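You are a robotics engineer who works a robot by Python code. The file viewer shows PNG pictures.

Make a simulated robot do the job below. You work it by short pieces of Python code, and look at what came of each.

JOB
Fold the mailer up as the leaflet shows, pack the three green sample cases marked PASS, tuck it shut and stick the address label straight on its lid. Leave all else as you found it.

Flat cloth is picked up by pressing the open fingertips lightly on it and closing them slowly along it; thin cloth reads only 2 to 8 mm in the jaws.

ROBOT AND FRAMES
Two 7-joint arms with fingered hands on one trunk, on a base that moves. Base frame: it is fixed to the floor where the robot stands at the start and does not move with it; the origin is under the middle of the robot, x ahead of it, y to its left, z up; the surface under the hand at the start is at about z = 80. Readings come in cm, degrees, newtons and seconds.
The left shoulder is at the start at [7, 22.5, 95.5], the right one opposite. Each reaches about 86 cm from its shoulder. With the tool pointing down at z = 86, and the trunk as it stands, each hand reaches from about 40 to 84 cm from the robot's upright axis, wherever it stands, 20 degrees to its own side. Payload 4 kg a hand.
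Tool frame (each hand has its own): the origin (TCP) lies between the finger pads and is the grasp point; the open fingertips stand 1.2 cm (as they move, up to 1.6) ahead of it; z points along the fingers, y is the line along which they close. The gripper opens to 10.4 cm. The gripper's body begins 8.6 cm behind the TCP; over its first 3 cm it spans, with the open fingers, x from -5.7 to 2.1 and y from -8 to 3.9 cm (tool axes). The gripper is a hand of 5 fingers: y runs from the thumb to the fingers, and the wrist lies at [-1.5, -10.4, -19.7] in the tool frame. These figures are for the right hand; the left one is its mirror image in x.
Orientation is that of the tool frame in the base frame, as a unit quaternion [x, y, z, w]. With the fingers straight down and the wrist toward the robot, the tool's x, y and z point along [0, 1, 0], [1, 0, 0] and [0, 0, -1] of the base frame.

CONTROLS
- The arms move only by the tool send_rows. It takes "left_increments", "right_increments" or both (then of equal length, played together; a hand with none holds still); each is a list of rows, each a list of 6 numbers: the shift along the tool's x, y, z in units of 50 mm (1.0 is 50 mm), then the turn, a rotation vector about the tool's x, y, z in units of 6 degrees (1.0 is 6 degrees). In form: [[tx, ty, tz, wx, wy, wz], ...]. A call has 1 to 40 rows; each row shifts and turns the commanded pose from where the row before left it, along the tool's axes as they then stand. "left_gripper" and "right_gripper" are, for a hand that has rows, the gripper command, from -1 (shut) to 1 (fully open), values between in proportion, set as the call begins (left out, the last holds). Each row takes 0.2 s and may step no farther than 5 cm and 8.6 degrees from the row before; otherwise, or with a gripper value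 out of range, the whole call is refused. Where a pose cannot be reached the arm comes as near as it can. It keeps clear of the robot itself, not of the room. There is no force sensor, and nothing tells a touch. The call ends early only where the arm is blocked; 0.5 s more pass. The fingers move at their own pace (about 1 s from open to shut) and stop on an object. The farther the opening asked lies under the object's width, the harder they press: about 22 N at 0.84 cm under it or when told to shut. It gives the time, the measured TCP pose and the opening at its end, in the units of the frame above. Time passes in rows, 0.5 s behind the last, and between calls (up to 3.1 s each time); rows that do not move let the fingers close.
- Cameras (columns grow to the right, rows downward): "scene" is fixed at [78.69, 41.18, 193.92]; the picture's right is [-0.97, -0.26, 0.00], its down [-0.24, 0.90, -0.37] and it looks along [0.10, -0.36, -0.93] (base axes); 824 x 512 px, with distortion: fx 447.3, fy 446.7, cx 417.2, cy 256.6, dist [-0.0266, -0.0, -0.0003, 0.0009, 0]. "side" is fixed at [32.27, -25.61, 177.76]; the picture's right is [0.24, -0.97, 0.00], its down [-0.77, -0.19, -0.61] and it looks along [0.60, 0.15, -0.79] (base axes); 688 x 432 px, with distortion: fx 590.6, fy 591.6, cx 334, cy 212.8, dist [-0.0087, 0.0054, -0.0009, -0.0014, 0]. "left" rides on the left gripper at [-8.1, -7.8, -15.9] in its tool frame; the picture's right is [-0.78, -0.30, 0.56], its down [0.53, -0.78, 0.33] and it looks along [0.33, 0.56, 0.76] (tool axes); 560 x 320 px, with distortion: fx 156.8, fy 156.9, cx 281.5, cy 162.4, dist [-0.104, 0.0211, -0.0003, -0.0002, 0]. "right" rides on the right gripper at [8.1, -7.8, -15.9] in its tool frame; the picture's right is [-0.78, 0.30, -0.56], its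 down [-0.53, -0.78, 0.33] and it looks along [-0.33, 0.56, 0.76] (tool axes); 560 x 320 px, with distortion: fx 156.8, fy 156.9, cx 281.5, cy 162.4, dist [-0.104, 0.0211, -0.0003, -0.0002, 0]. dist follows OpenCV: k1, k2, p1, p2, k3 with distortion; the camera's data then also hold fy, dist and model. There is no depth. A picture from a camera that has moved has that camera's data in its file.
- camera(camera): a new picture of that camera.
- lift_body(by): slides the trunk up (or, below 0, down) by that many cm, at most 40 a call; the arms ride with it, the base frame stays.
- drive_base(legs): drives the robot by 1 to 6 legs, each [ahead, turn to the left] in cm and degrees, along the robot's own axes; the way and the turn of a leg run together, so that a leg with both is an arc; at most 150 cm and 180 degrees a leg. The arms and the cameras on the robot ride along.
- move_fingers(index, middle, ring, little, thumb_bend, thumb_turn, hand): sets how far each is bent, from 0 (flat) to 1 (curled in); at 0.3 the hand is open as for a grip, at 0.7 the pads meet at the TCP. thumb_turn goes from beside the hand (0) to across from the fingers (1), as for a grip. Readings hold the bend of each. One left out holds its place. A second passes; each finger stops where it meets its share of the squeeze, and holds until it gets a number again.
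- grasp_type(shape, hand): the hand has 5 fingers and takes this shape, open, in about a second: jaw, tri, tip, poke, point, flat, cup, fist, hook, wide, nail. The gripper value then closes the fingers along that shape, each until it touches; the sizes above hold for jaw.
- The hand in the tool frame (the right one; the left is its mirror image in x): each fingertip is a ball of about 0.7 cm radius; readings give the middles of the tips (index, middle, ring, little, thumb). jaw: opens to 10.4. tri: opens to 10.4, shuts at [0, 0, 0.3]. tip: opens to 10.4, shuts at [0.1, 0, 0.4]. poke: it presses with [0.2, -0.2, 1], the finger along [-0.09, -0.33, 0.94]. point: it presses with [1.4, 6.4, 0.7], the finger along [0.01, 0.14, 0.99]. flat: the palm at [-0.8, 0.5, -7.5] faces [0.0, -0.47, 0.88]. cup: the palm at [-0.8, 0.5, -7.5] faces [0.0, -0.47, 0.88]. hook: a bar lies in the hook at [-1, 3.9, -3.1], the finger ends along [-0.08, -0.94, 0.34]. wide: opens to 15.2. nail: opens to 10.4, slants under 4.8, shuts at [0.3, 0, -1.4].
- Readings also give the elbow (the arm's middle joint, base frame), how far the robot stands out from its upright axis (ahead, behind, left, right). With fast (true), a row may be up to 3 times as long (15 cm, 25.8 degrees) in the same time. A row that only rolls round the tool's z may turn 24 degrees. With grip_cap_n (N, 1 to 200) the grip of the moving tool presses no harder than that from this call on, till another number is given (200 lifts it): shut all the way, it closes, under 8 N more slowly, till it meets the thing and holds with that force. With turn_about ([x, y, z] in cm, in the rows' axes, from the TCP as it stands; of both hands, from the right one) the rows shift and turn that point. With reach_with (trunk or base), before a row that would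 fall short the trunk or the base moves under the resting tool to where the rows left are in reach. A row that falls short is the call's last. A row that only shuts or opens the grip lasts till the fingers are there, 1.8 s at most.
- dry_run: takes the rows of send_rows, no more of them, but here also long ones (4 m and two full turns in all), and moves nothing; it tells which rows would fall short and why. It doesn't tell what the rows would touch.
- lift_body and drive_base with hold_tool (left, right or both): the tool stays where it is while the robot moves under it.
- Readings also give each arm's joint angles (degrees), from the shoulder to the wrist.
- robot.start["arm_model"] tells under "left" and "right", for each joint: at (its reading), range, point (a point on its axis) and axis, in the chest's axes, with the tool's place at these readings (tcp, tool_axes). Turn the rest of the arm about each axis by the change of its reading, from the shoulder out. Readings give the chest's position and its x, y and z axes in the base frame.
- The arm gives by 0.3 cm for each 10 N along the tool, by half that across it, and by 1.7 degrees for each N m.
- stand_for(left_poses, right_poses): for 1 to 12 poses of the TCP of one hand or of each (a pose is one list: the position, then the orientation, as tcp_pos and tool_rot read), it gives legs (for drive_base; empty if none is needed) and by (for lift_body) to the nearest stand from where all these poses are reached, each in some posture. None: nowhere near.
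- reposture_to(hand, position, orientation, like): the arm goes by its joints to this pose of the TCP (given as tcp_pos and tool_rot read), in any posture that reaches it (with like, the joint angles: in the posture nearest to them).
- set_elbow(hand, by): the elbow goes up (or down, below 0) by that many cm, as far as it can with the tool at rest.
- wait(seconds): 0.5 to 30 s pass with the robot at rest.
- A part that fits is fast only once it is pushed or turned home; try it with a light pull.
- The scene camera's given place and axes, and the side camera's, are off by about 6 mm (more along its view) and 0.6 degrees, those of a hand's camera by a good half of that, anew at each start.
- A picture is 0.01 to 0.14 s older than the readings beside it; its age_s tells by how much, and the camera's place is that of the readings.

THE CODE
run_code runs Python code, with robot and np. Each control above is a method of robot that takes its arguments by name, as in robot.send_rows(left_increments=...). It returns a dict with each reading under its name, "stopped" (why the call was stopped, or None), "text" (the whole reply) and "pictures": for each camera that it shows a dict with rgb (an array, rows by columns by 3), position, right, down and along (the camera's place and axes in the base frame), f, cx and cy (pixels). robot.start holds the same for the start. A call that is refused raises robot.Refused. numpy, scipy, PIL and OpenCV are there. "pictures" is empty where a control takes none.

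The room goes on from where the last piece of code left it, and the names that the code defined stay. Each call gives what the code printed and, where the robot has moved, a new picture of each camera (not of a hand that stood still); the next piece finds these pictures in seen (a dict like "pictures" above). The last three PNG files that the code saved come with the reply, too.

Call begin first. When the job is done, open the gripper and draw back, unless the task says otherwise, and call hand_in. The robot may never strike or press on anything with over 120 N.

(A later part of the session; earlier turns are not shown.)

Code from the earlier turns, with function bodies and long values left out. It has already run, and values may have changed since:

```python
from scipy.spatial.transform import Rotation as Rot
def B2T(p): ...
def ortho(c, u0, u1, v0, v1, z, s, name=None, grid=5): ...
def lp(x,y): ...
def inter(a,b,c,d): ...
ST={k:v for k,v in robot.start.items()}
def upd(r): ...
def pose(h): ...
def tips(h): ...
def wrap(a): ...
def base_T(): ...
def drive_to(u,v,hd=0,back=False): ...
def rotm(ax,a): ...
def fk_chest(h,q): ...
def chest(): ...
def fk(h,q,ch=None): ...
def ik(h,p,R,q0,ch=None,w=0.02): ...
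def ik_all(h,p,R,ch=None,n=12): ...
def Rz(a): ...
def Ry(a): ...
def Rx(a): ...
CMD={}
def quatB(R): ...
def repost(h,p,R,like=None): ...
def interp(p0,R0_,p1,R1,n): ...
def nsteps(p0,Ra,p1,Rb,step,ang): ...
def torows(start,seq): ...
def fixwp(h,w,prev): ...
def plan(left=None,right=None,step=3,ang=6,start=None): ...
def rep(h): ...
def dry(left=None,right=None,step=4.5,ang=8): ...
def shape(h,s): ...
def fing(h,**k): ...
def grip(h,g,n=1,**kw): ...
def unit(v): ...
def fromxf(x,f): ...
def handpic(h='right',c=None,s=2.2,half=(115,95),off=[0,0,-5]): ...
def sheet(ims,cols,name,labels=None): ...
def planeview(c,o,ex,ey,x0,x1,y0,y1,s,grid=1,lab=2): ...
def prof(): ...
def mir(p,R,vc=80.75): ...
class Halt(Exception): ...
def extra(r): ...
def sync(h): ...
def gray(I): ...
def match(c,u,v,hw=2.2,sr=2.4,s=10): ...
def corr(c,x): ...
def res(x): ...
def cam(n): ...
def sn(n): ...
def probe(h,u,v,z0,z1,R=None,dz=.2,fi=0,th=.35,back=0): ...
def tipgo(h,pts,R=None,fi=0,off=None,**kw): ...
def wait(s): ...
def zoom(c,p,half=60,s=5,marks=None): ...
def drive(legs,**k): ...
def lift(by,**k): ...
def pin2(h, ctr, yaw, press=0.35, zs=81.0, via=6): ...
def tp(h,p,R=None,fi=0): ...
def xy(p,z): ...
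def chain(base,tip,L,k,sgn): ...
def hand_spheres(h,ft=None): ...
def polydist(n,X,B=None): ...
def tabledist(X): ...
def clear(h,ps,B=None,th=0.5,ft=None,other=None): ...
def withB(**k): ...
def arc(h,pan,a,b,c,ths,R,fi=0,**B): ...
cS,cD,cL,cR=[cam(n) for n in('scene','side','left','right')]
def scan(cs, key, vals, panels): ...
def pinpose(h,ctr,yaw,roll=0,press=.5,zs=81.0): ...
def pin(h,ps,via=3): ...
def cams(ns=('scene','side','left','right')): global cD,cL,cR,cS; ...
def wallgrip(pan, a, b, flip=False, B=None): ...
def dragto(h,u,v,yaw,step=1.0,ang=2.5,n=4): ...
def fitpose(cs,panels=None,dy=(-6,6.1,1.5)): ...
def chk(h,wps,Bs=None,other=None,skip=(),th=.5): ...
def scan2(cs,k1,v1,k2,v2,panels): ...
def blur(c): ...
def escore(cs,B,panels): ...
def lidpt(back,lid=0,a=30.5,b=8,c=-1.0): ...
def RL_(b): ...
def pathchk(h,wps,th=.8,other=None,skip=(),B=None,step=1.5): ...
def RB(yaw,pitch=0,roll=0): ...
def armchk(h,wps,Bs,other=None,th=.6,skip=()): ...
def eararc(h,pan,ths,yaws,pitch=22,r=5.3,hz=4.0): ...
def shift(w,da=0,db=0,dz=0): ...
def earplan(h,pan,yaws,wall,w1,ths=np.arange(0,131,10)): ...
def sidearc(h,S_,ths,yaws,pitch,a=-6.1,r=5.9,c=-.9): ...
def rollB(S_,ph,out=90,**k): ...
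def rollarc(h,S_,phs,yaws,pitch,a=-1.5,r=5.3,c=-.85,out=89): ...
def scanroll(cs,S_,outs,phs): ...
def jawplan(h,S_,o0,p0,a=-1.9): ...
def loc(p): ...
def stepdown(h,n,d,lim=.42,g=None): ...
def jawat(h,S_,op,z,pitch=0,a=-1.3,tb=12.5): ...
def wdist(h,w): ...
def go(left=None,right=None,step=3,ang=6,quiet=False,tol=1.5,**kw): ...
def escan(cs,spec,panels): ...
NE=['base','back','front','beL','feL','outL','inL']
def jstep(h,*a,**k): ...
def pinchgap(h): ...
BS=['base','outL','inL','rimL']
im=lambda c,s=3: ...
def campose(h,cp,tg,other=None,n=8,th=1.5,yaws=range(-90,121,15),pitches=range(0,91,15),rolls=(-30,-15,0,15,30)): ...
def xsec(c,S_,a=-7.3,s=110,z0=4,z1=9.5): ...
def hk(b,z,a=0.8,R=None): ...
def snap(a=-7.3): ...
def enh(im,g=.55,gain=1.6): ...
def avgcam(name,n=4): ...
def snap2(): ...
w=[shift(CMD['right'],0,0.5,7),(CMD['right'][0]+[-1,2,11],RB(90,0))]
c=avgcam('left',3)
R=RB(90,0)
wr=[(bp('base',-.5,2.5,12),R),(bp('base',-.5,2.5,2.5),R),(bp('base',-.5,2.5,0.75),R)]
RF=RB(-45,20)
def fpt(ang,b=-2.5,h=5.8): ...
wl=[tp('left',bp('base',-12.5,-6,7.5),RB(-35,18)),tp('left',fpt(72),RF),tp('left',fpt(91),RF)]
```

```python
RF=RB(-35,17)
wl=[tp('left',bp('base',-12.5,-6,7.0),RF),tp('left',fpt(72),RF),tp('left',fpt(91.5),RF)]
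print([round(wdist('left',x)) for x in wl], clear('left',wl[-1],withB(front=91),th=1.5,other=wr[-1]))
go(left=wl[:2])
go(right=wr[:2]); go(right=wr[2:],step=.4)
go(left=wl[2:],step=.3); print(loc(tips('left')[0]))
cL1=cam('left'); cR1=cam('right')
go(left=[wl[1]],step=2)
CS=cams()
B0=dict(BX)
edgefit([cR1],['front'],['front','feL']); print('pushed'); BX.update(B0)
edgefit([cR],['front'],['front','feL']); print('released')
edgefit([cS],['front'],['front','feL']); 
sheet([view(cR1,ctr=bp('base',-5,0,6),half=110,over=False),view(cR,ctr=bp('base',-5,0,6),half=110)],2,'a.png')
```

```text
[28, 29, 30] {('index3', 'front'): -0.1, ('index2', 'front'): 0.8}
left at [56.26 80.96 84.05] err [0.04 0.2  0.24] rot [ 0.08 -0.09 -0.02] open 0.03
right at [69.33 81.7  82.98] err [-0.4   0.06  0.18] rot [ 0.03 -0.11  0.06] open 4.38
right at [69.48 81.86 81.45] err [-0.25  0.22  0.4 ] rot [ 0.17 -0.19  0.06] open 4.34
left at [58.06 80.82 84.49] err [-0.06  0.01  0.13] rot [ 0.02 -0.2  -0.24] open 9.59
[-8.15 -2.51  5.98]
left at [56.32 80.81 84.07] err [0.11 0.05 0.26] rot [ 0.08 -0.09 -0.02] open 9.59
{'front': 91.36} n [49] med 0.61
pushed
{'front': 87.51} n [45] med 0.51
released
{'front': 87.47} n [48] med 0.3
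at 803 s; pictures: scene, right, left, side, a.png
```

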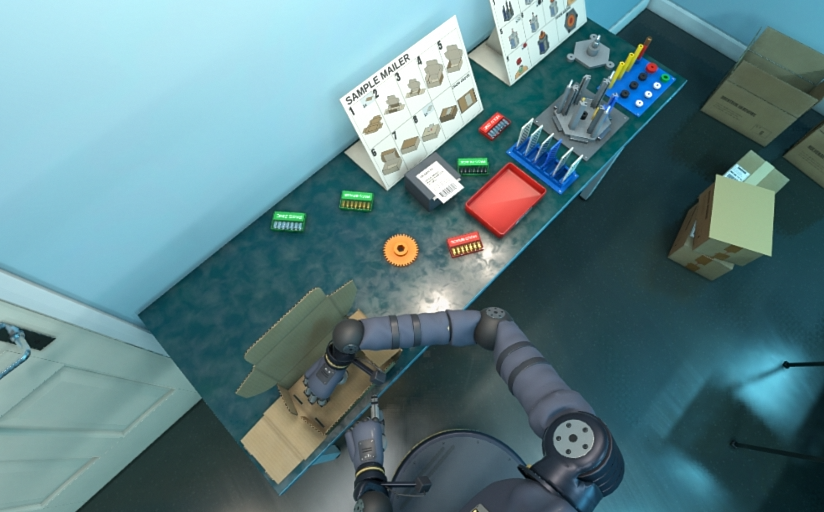

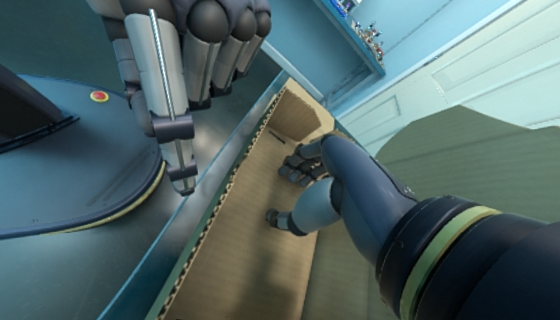

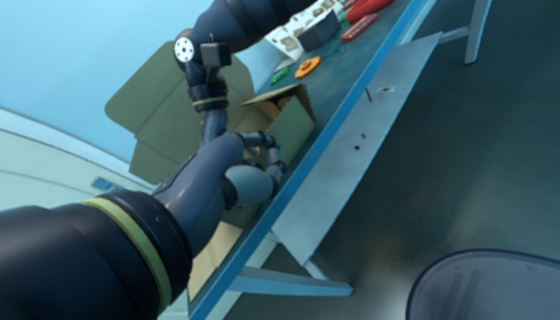

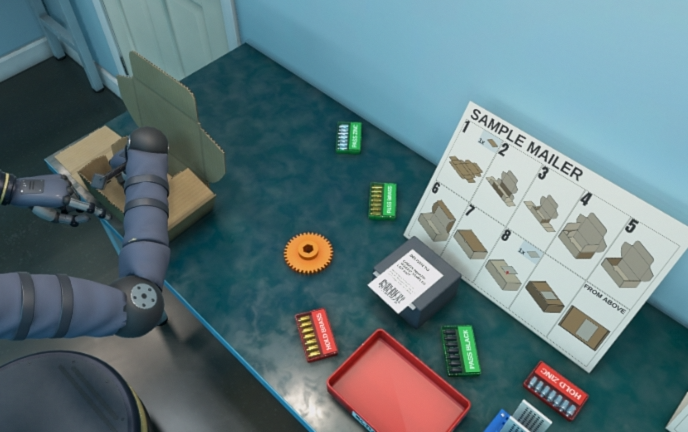

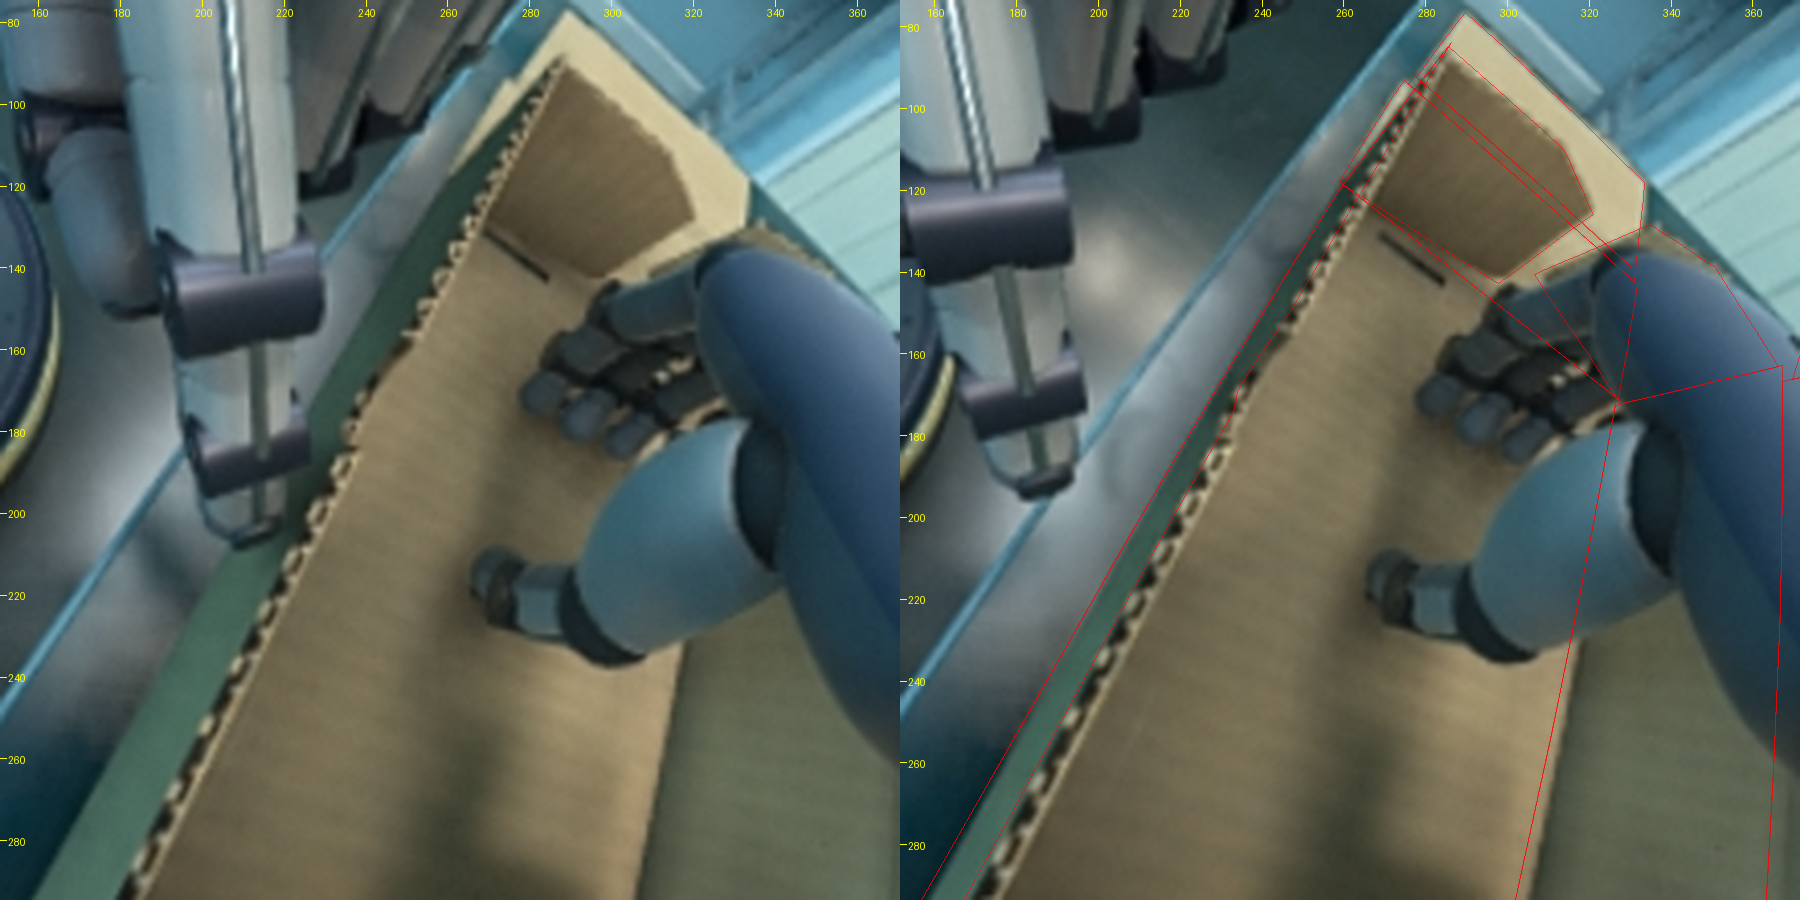

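```python
RQ=RB(-92,42)
tgt=lidpt(89,3,a=31.3,b=7.8,c=-.9); st=lidpt(74,0,a=31.3,b=7.8,c=-.9)
print(loc(tgt),loc(st),loc(lidpt(81.5,1,a=31.3,b=7.8,c=-.9)))
wl=[tp('left',bp('base',-11,6,11),RB(-60,20)),tp('left',bp('base',-4,21,20),RB(-75,35)),tp('left',bp('base',8,21,25),RQ),tp('left',st+Rz(BX['yaw'])@np.array([0,8,1.]),RQ),tp('left',st,RQ)]
print([round(wdist('left',x)) for x in wl])
pathchk('left',wl,th=2,other=pose('right')); _=dry(left=wl+[tp('left',tgt,RQ)])
```

```text
[ 7.84  7.8  23.92] [14.85  7.8  22.73] [11.54  7.8  23.56]
[28, 43, 60, 65, 64]
left 43 {('index3', 'front'): (1.6, 0)}
left hand would fall short: row 15 (row 15: joint 4 at its end (1 is at the shoulder); short by 1.2 cm and 0.0 degrees; another posture of the arm reaches the last pose; with reach_with the robot looks for a place from which the rows are in reach)
left fingertips at the last pose, as now bent (base frame): [[111.0, 36.6, 104.4], [117.6, 43.2, 103.9], [119.2, 43.0, 104.2], [120.3, 42.6, 104.5], [112.7, 40.4, 104.3]]
at 803 s; pictures: scene, side
```

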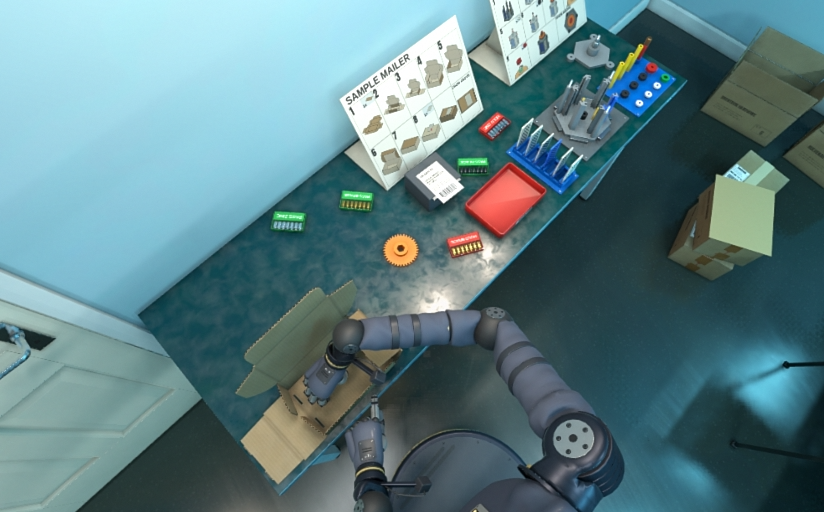

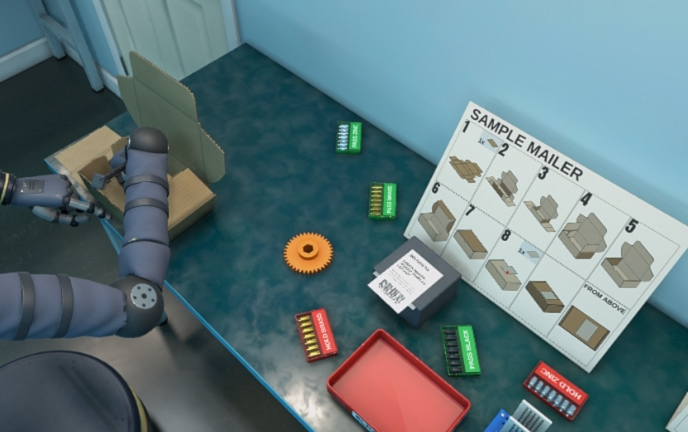

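```python
RQ=RB(-87,42)
st=lidpt(77.5,0,a=31.3,b=7.8,c=-.9)
wl=[tp('left',bp('base',-11,6,11),RB(-60,20)),tp('left',bp('base',-4,21,21),RB(-75,35)),tp('left',bp('base',8,20,25.5),RB(-82,42)),tp('left',bp('base',13,14,24.5),RB(-82,42)),tp('left',st,RQ)]
print([round(wdist('left',x)) for x in wl])
pathchk('left',wl,th=2,other=pose('right')); print(clear('left',tp('left',tgt,RQ),withB(back=89,lid=3),th=1.5,other=pose('right')))
go(left=wl)
go(left=[tp('left',lidpt(86.5,2,a=31.3,b=7.8,c=-.9),RQ)],step=.8)
CS=cams(); BX.update(back=86.5,lid=2)
edgefit([cS,cD],['u','v','yaw'],BS,rng=(2,2,1.5,1.5,1.5,1.5))
print(NE); edgefit([cL],['back'],['beL','back'],rng=(3,2,2,2,2,2))
sheet([view(cS,size=700),view(cD,size=700),view(cL,ctr=bp('base',3,8,8),half=70,size=600)],3,'a.png')
```

```text
[28, 42, 55, 59, 60]
left 41 {('index3', 'front'): (1.6, 0), ('index3', 'tuck'): (1.7, 39), ('index2', 'tuck'): (1.8, 39), ('thumb3', 'tuck'): (2.0, 40)}
{('index3', 'tuck'): 0.0, ('thumb3', 'tuck'): 1.0, ('index2', 'tuck'): -0.0, ('index1', 'tuck'): 1.0}
left at [84.42 92.14 99.4 ] err [-0.    0.09  0.13] rot [-0.14 -0.03  0.32] open 9.59
left at [80.05 91.99 99.98] err [-0.13  0.04  0.17] rot [-0.06 -0.07 -0.17] open 9.59
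{'u': 70.44, 'v': 79.01, 'yaw': 1.96} n [77, 73] med 0.27
['base', 'back', 'front', 'beL', 'feL', 'outL', 'inL']
{'back': 89.75} n [35] med 0.62
at 810 s; pictures: scene, left, side, a.png
```

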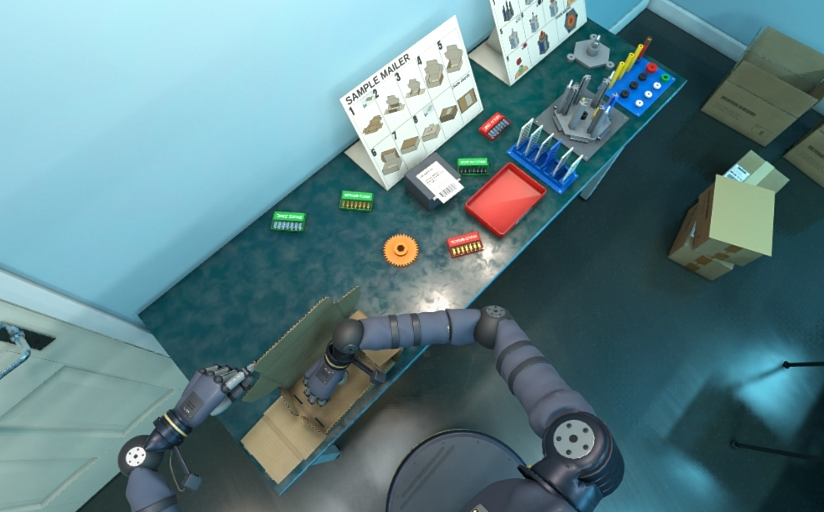

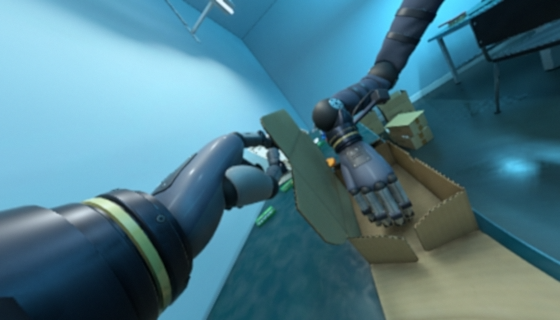

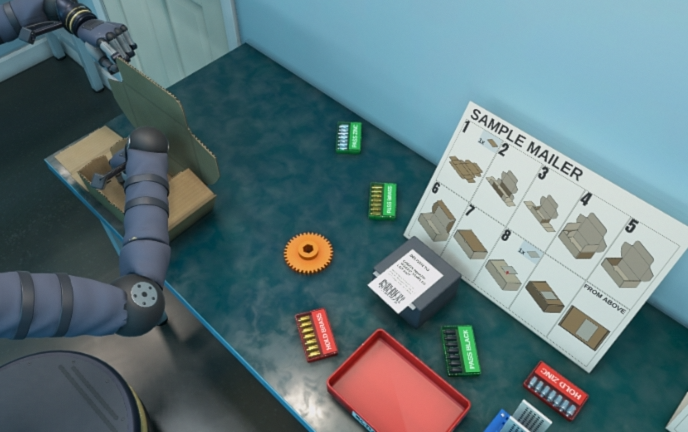

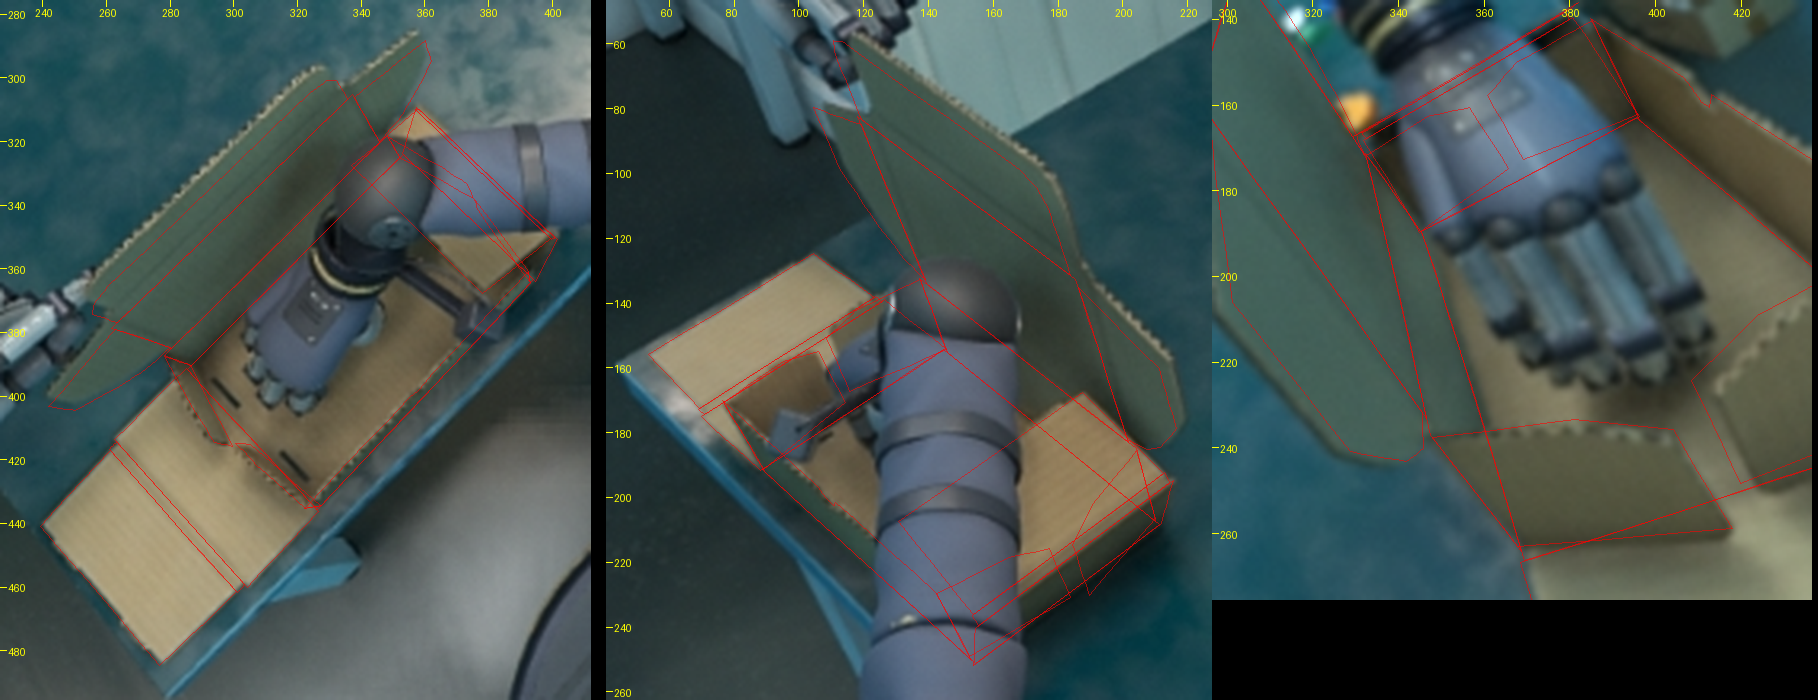

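```python
BX.update(back=87,lid=2,feL=81,beL=75)
edgefit([cS,cD,cL],['back','lid','beL','feL','front'],['lid','tuck','dustL','dustR','back','beL','feL','front'],rng=(3,2,2,2,1.5,1.5))
pv=planeview(cL,bp('base',0,11.25,0),-ptf('base')[0][:,0],np.array([0,0,1.]),-10,10,-1,10,60)
sheet([view(cS,size=700),view(cL,ctr=bp('base',2,11,5),half=60,size=700),enh(pv,.8,1.2)],2,'a.png')
```

```text
{'back': 85.78, 'lid': 3.73, 'beL': 74.56, 'feL': 79.5, 'front': 85.72} n [81, 86, 77] med 0.5
at 810 s; pictures: none, as the robot has not moved
```

```python
go(left=[shift(CMD['left'],-1.2,0,0)],step=.5)
CS=cams(); BX.update(back=88,lid=4.5)
edgefit([cS,cD],['u','v','yaw'],BS,rng=(2,2,1.5,1.5,1.5,1.5))
edgefit([cS,cD,cL],['back','lid','beL','feL','front'],['lid','tuck','dustL','dustR','back','beL','feL','front'],rng=(3,2,2,2,1.5,1.5))
pv=planeview(cL,bp('base',0,11.25,0),-ptf('base')[0][:,0],np.array([0,0,1.]),-10,10,-1,10,42)
sheet([view(cS,size=850),view(cL,ctr=bp('base',2,11,5),half=60,size=850),enh(pv,.8,1.2)],2,'a.png')
```

```text
left at [ 79.03  92.   100.12] err [0.05 0.09 0.31] rot [-0.06 -0.07 -0.17] open 0.01
{'u': 70.43, 'v': 79.06, 'yaw': 1.93} n [79, 73] med 0.27
{'back': 93.2, 'lid': -2.73, 'beL': 77.36, 'feL': 79.58, 'front': 84.02} n [81, 71, 78] med 0.5
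at 812 s; pictures: scene, right, left, side, a.png
```

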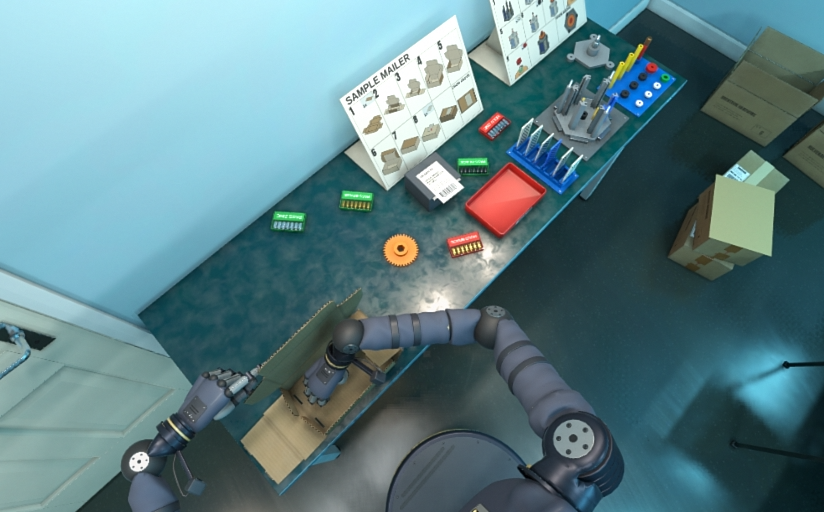

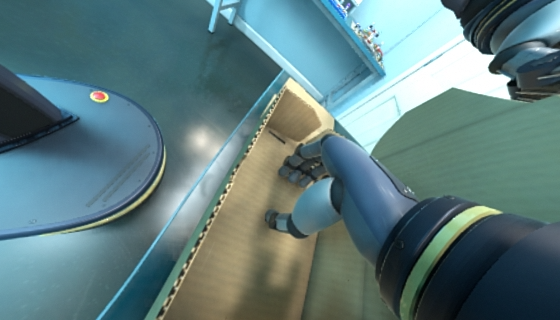

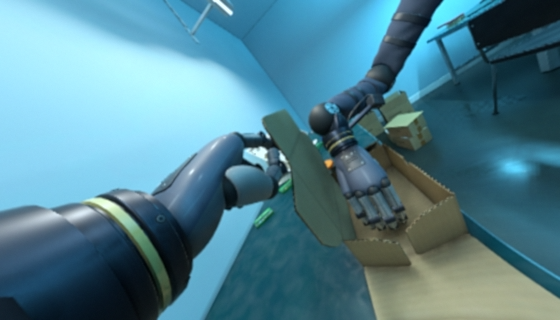

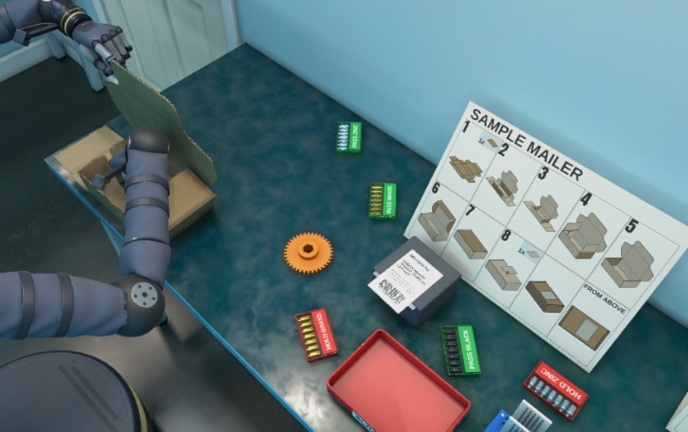

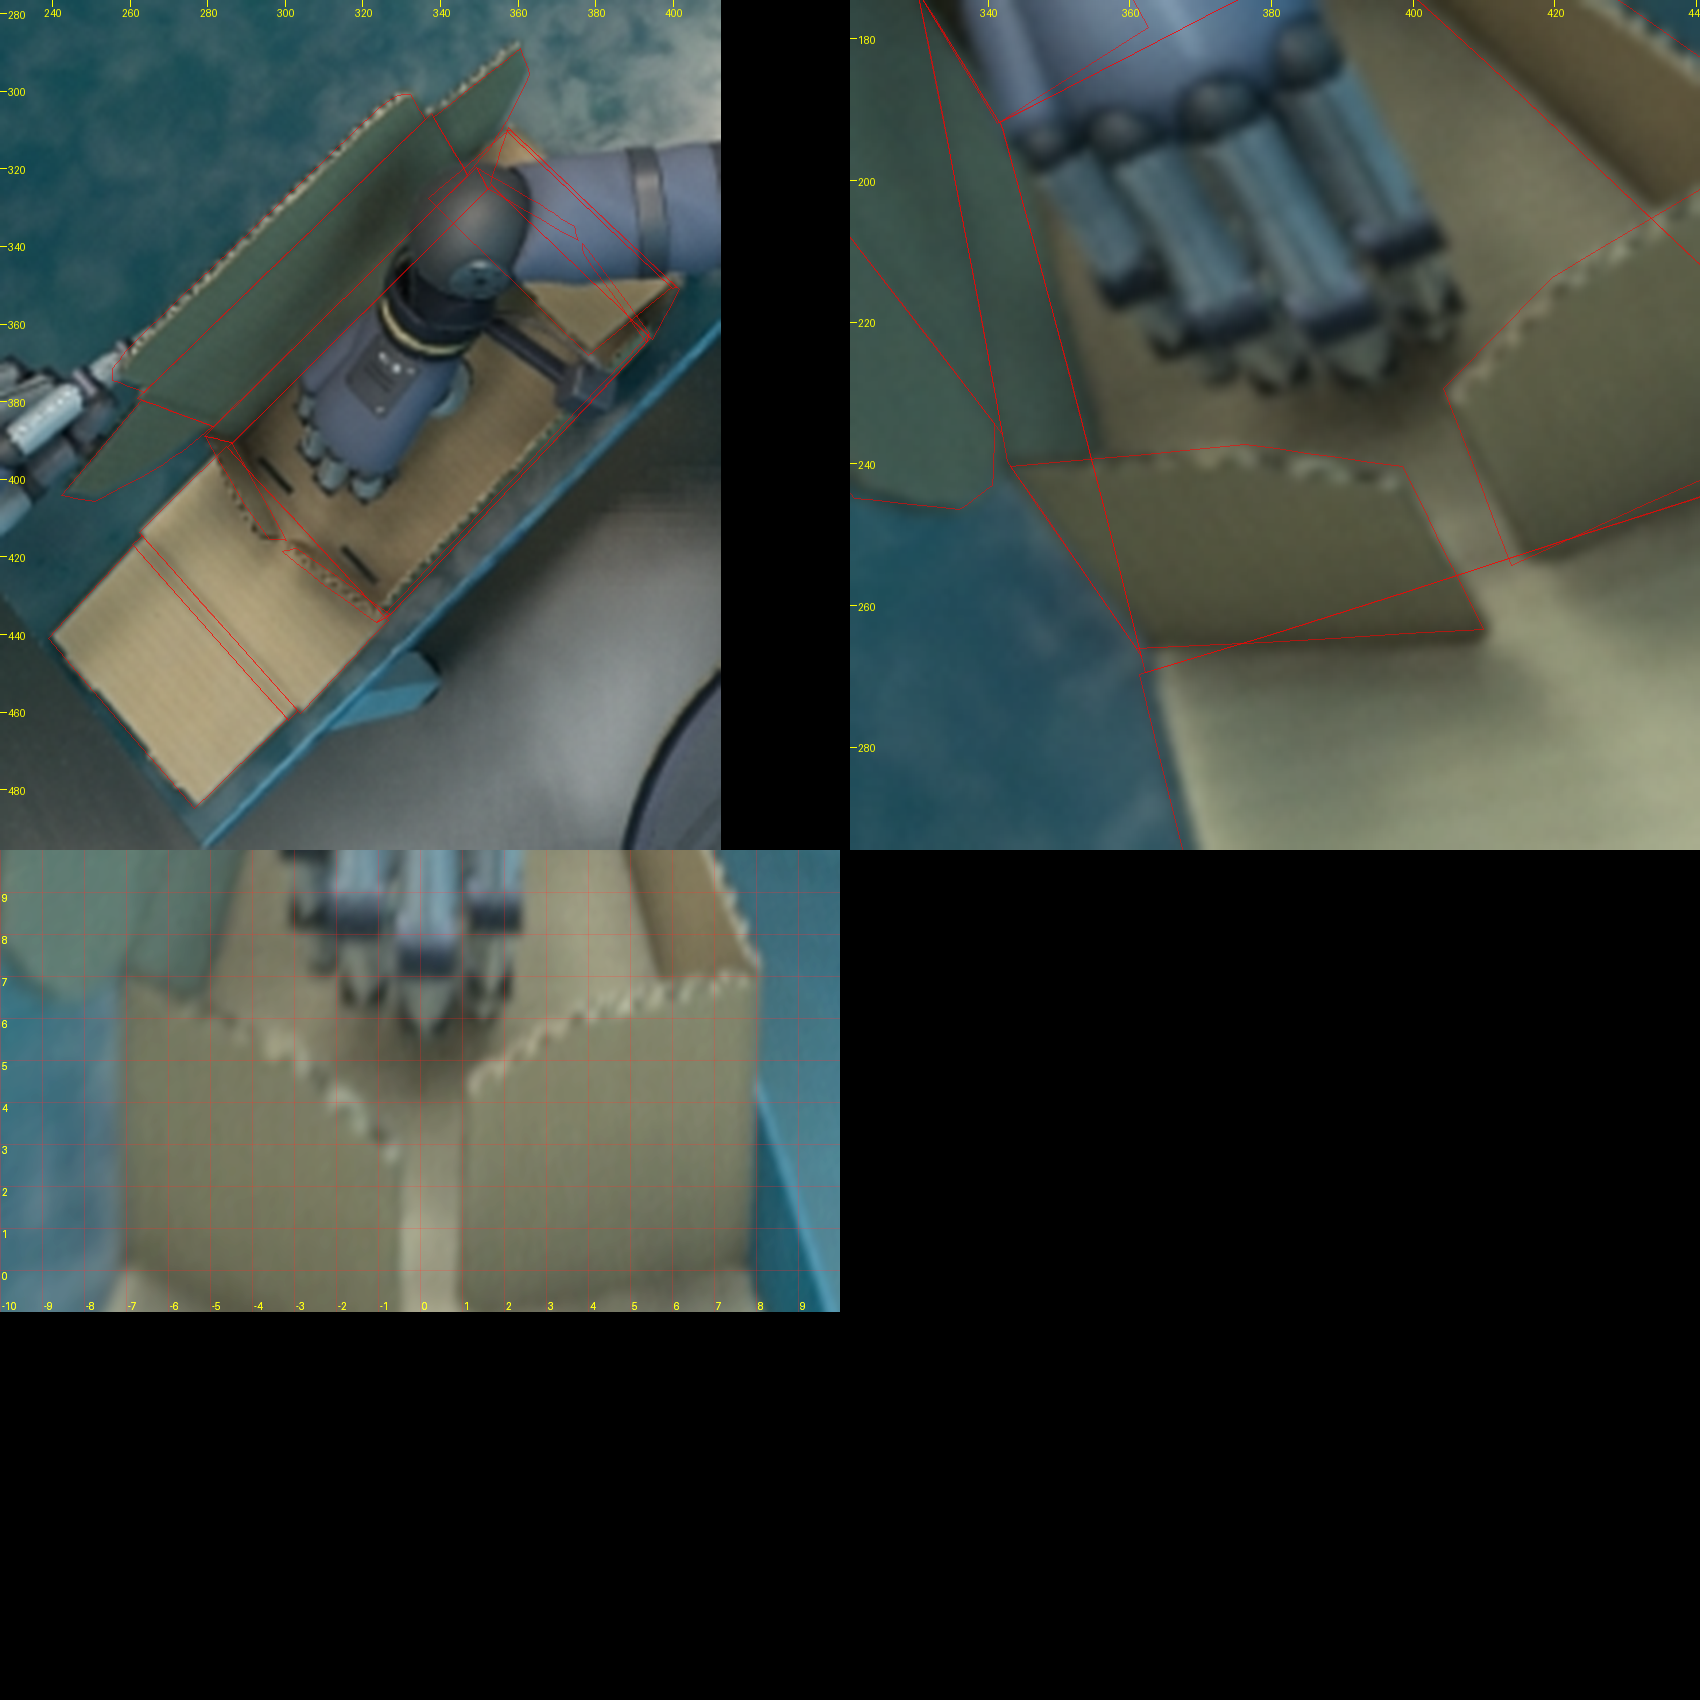

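```python
go(left=[shift(CMD['left'],0.4,0,0)],step=.5)
BX.update(back=88.3,lid=3,front=87.5,beL=75,feL=81)
def jaw2(h,S_,f,t,a=-.5,op=None):
    s=1 if S_=='L' else -1
    d=np.array([t[0]-f[0],f[1]-t[1]])   # |b| values: thumb outside
    L=np.linalg.norm(d); pit=np.degrees(np.arctan2(d[1],d[0])); R=RB(-90*s,pit)
    mid=bp('base',a,s*(f[0]+t[0])/2,(f[1]+t[1])/2)
    return (mid-R@np.array([0,0,.3]),R),L-1.42,pit
JP=[((11.3,11.7),(15.6,8.0)),((10.9,9.7),(15.2,6.0)),((8.75,8.9),(13.8,6.0)),((7.2,7.76),(12.7,6.0)),((6.75,6.4),(12.55,5.5)),((6.8,4.8),(12.55,4.5)),((7.35,3.55),(12.55,3.6)),((8.32,2.5),(12.55,2.8)),((9.16,1.95),(12.55,2.35))]
ws=[jaw2('right','R',f,t) for f,t in JP]
for w_,op,pit in ws: print(round(op,2),round(pit),round(wdist('right',w_)))
wr=[shift(CMD['right'],0,0,12.5),shift(ws[0][0],0,1,4),ws[0][0]]
pathchk('right',wr,th=1.2,other=pose('left'),skip=('base','table'))
_=dry(right=wr+[x[0] for x in ws[1:]])
```

```text
left at [ 79.25  92.06 100.02] err [-0.13  0.14  0.21] rot [-0.06 -0.07 -0.17] open 0.01
4.25 41 52
4.25 41 52
4.4 30 50
4.35 18 48
4.45 9 47
4.34 3 47
3.78 -1 47
2.82 -4 47
1.99 -7 47
right 23 {('thumb3', 'outR'): (1.1, 22), ('thumb3', 'rimR'): (0.7, 22), ('thumb3', 'inR'): (0.7, 22)}
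every row is in reach
right fingertips at the last pose, as now bent (base frame): [[95.6, 26.7, 82.2], [97.0, 26.0, 82.2], [98.6, 25.5, 82.5], [100.1, 25.1, 83.8], [93.6, 22.2, 82.9]]
at 812 s; pictures: scene, right, left, side
```

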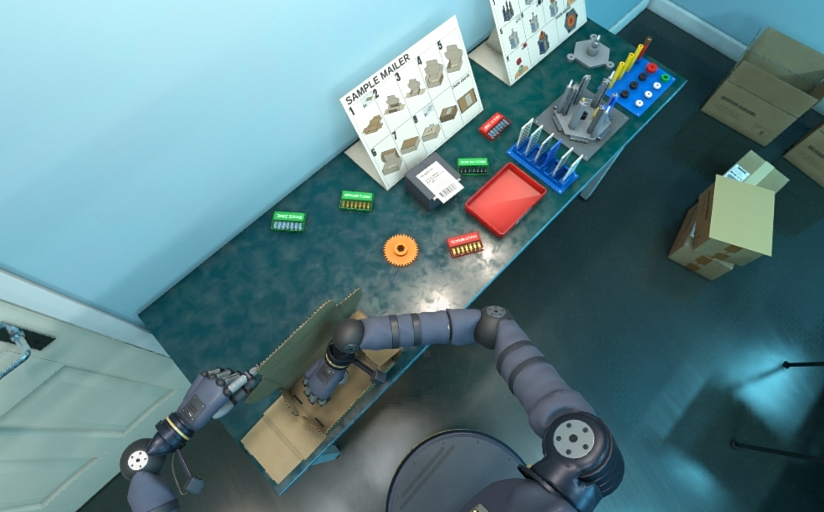

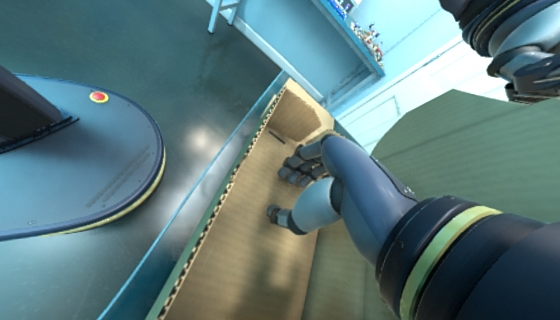

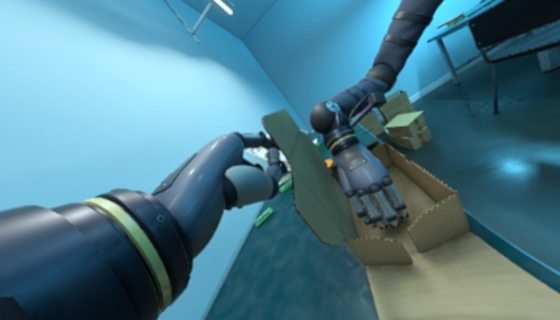

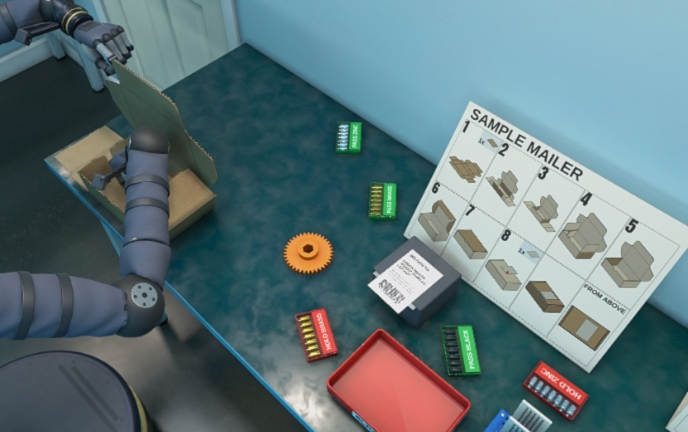

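```python
OFF={'right':np.array([.28,-.15,-.15]),'left':np.array([.05,-.03,-.15])}
def cmp(h,w): return (w[0]+OFF[h],w[1])
go(right=[shift(CMD['right'],0,0,1.5)],step=.5,quiet=True)
go(right=[cmp('right',x) for x in wr])
CS=cams()
edgefit([cS,cD],['u','v','yaw'],BS,rng=(3,2,1.5,1.5,1.5,1.5))
print([loc(x).round(2).tolist() for x in tips('right')])
pv=planeview(cR,bp('base',-7.3,-11.65,0),-ptf('base')[0][:,1],np.array([0,0,1.]),-7,7,0,14,50)
sheet([view(cS,size=700),view(cR,ctr=bp('base',-2,-11,6),half=80,size=700),view(cL,ctr=bp('base',0,-8,6),half=50,size=700)],2,'a.png')
```

```text
right at [70.31 65.41 90.22] err [-0.35  0.15 -0.01] rot [ 0.14 -0.19 -0.28] open 4.31
{'u': 70.16, 'v': 78.87, 'yaw': 1.18} n [103, 100] med 0.46
[[-0.82, -11.1, 11.43], [0.89, -11.11, 11.47], [2.61, -11.22, 11.86], [4.03, -11.86, 12.88], [-0.08, -15.58, 7.85]]
at 816 s; pictures: scene, right, side, a.png
```

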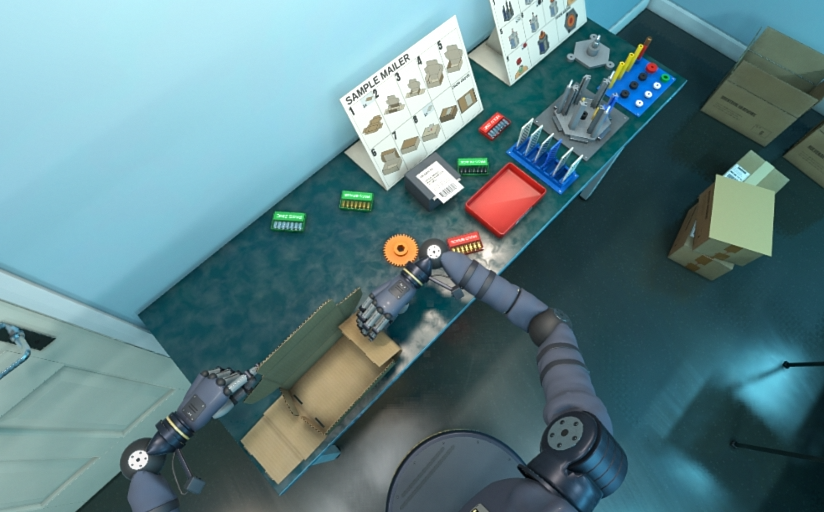

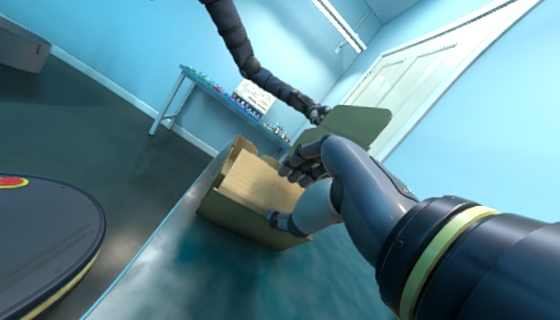

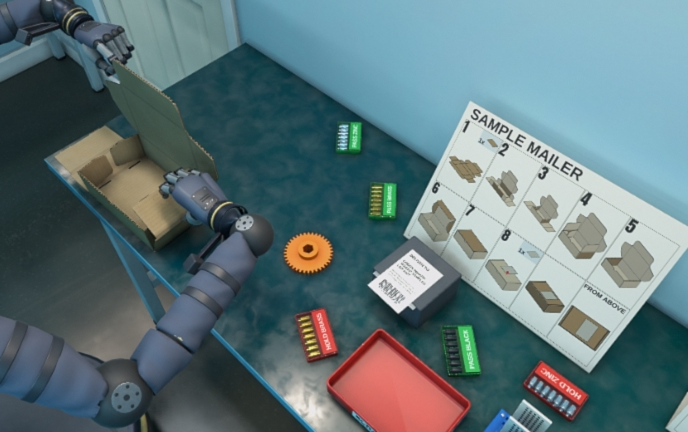

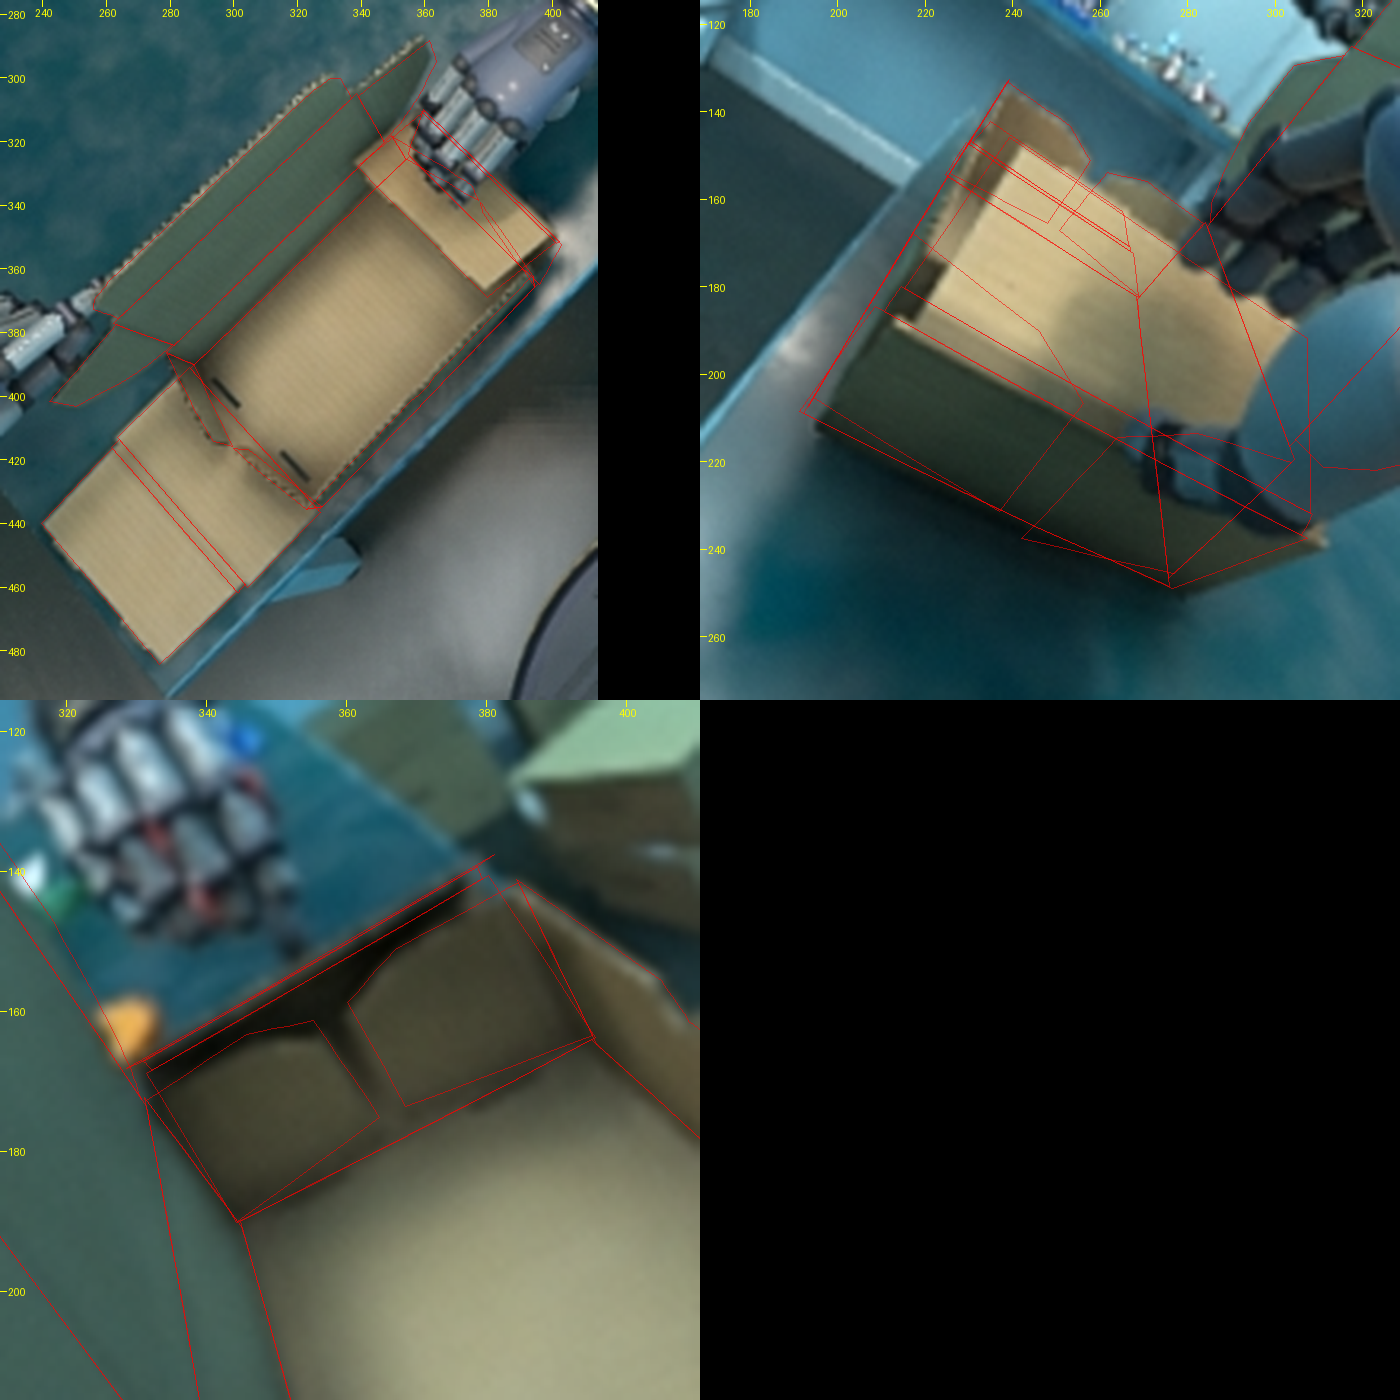

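```python
BX.update(u=70.43,v=79.06,yaw=1.93)
edgefit([cS,cD,cR],['u','v','yaw'],BS+['outR','inR'],rng=(2,1.5,1.5,1.5,1.5,1.5))
if abs(BX['u']-70.43)>.3 or abs(BX['yaw']-1.93)>.6: BX.update(u=70.43,v=79.06,yaw=1.93)
ws=[jaw2('right','R',f,t) for f,t in JP]
def jgo(h,w_,op=None,step=.6):
    kw={} if op is None else {h+'_gripper':op/5.2-1}
    go(**{h:[cmp(h,w_)]},step=step,ang=3,quiet=True,**kw); p,R=pose(h); t=tips(h)
    e=p-CMD[h][0]+OFF[h]
    print('err',e.round(2),'rot',np.degrees(Rot.from_matrix(R@CMD[h][1].T).as_rotvec()).round(1),'idx',loc(t[0]),'mid',loc(t[1]),'thb',loc(t[4]))
    if np.linalg.norm(e)>.5: raise Halt('lag')
for i in (1,2,3,4): jgo('right',ws[i][0])
CS=cams()
sheet([view(cS,size=700),view(cR,ctr=bp('base',-2,-11,6),half=80,size=700,over=False),view(cL,ctr=bp('base',0,-8,6),half=50,size=700,over=False)],2,'a.png')
```

```text
{'u': 70.51, 'v': 78.82, 'yaw': 2.19} n [162, 130, 71] med 0.51
err [-0.06  0.21 -0.05] rot [ 0.1 -0.   0. ] idx [ -1.22 -10.67   9.54] mid [  0.49 -10.69   9.57] thb [ -0.52 -15.16   5.96]
err [-0.14  0.13 -0.07] rot [0.3 0.1 0. ] idx [-1.31 -8.69  8.69] mid [ 0.41 -8.62  8.8 ] thb [ -0.62 -13.76   6.  ]
err [ 0.1   0.02 -0.06] rot [-0.  -0.1  0. ] idx [-1.07 -7.26  7.57] mid [ 0.68 -7.2   7.59] thb [ -0.45 -12.79   5.92]
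err [ 0.05  0.09 -0.05] rot [-0.1 -0.2  0.1] idx [-1.12 -6.8   6.22] mid [ 0.61 -6.58  6.25] thb [ -0.5  -12.52   5.46]
at 821 s; pictures: scene, right, side, a.png
```

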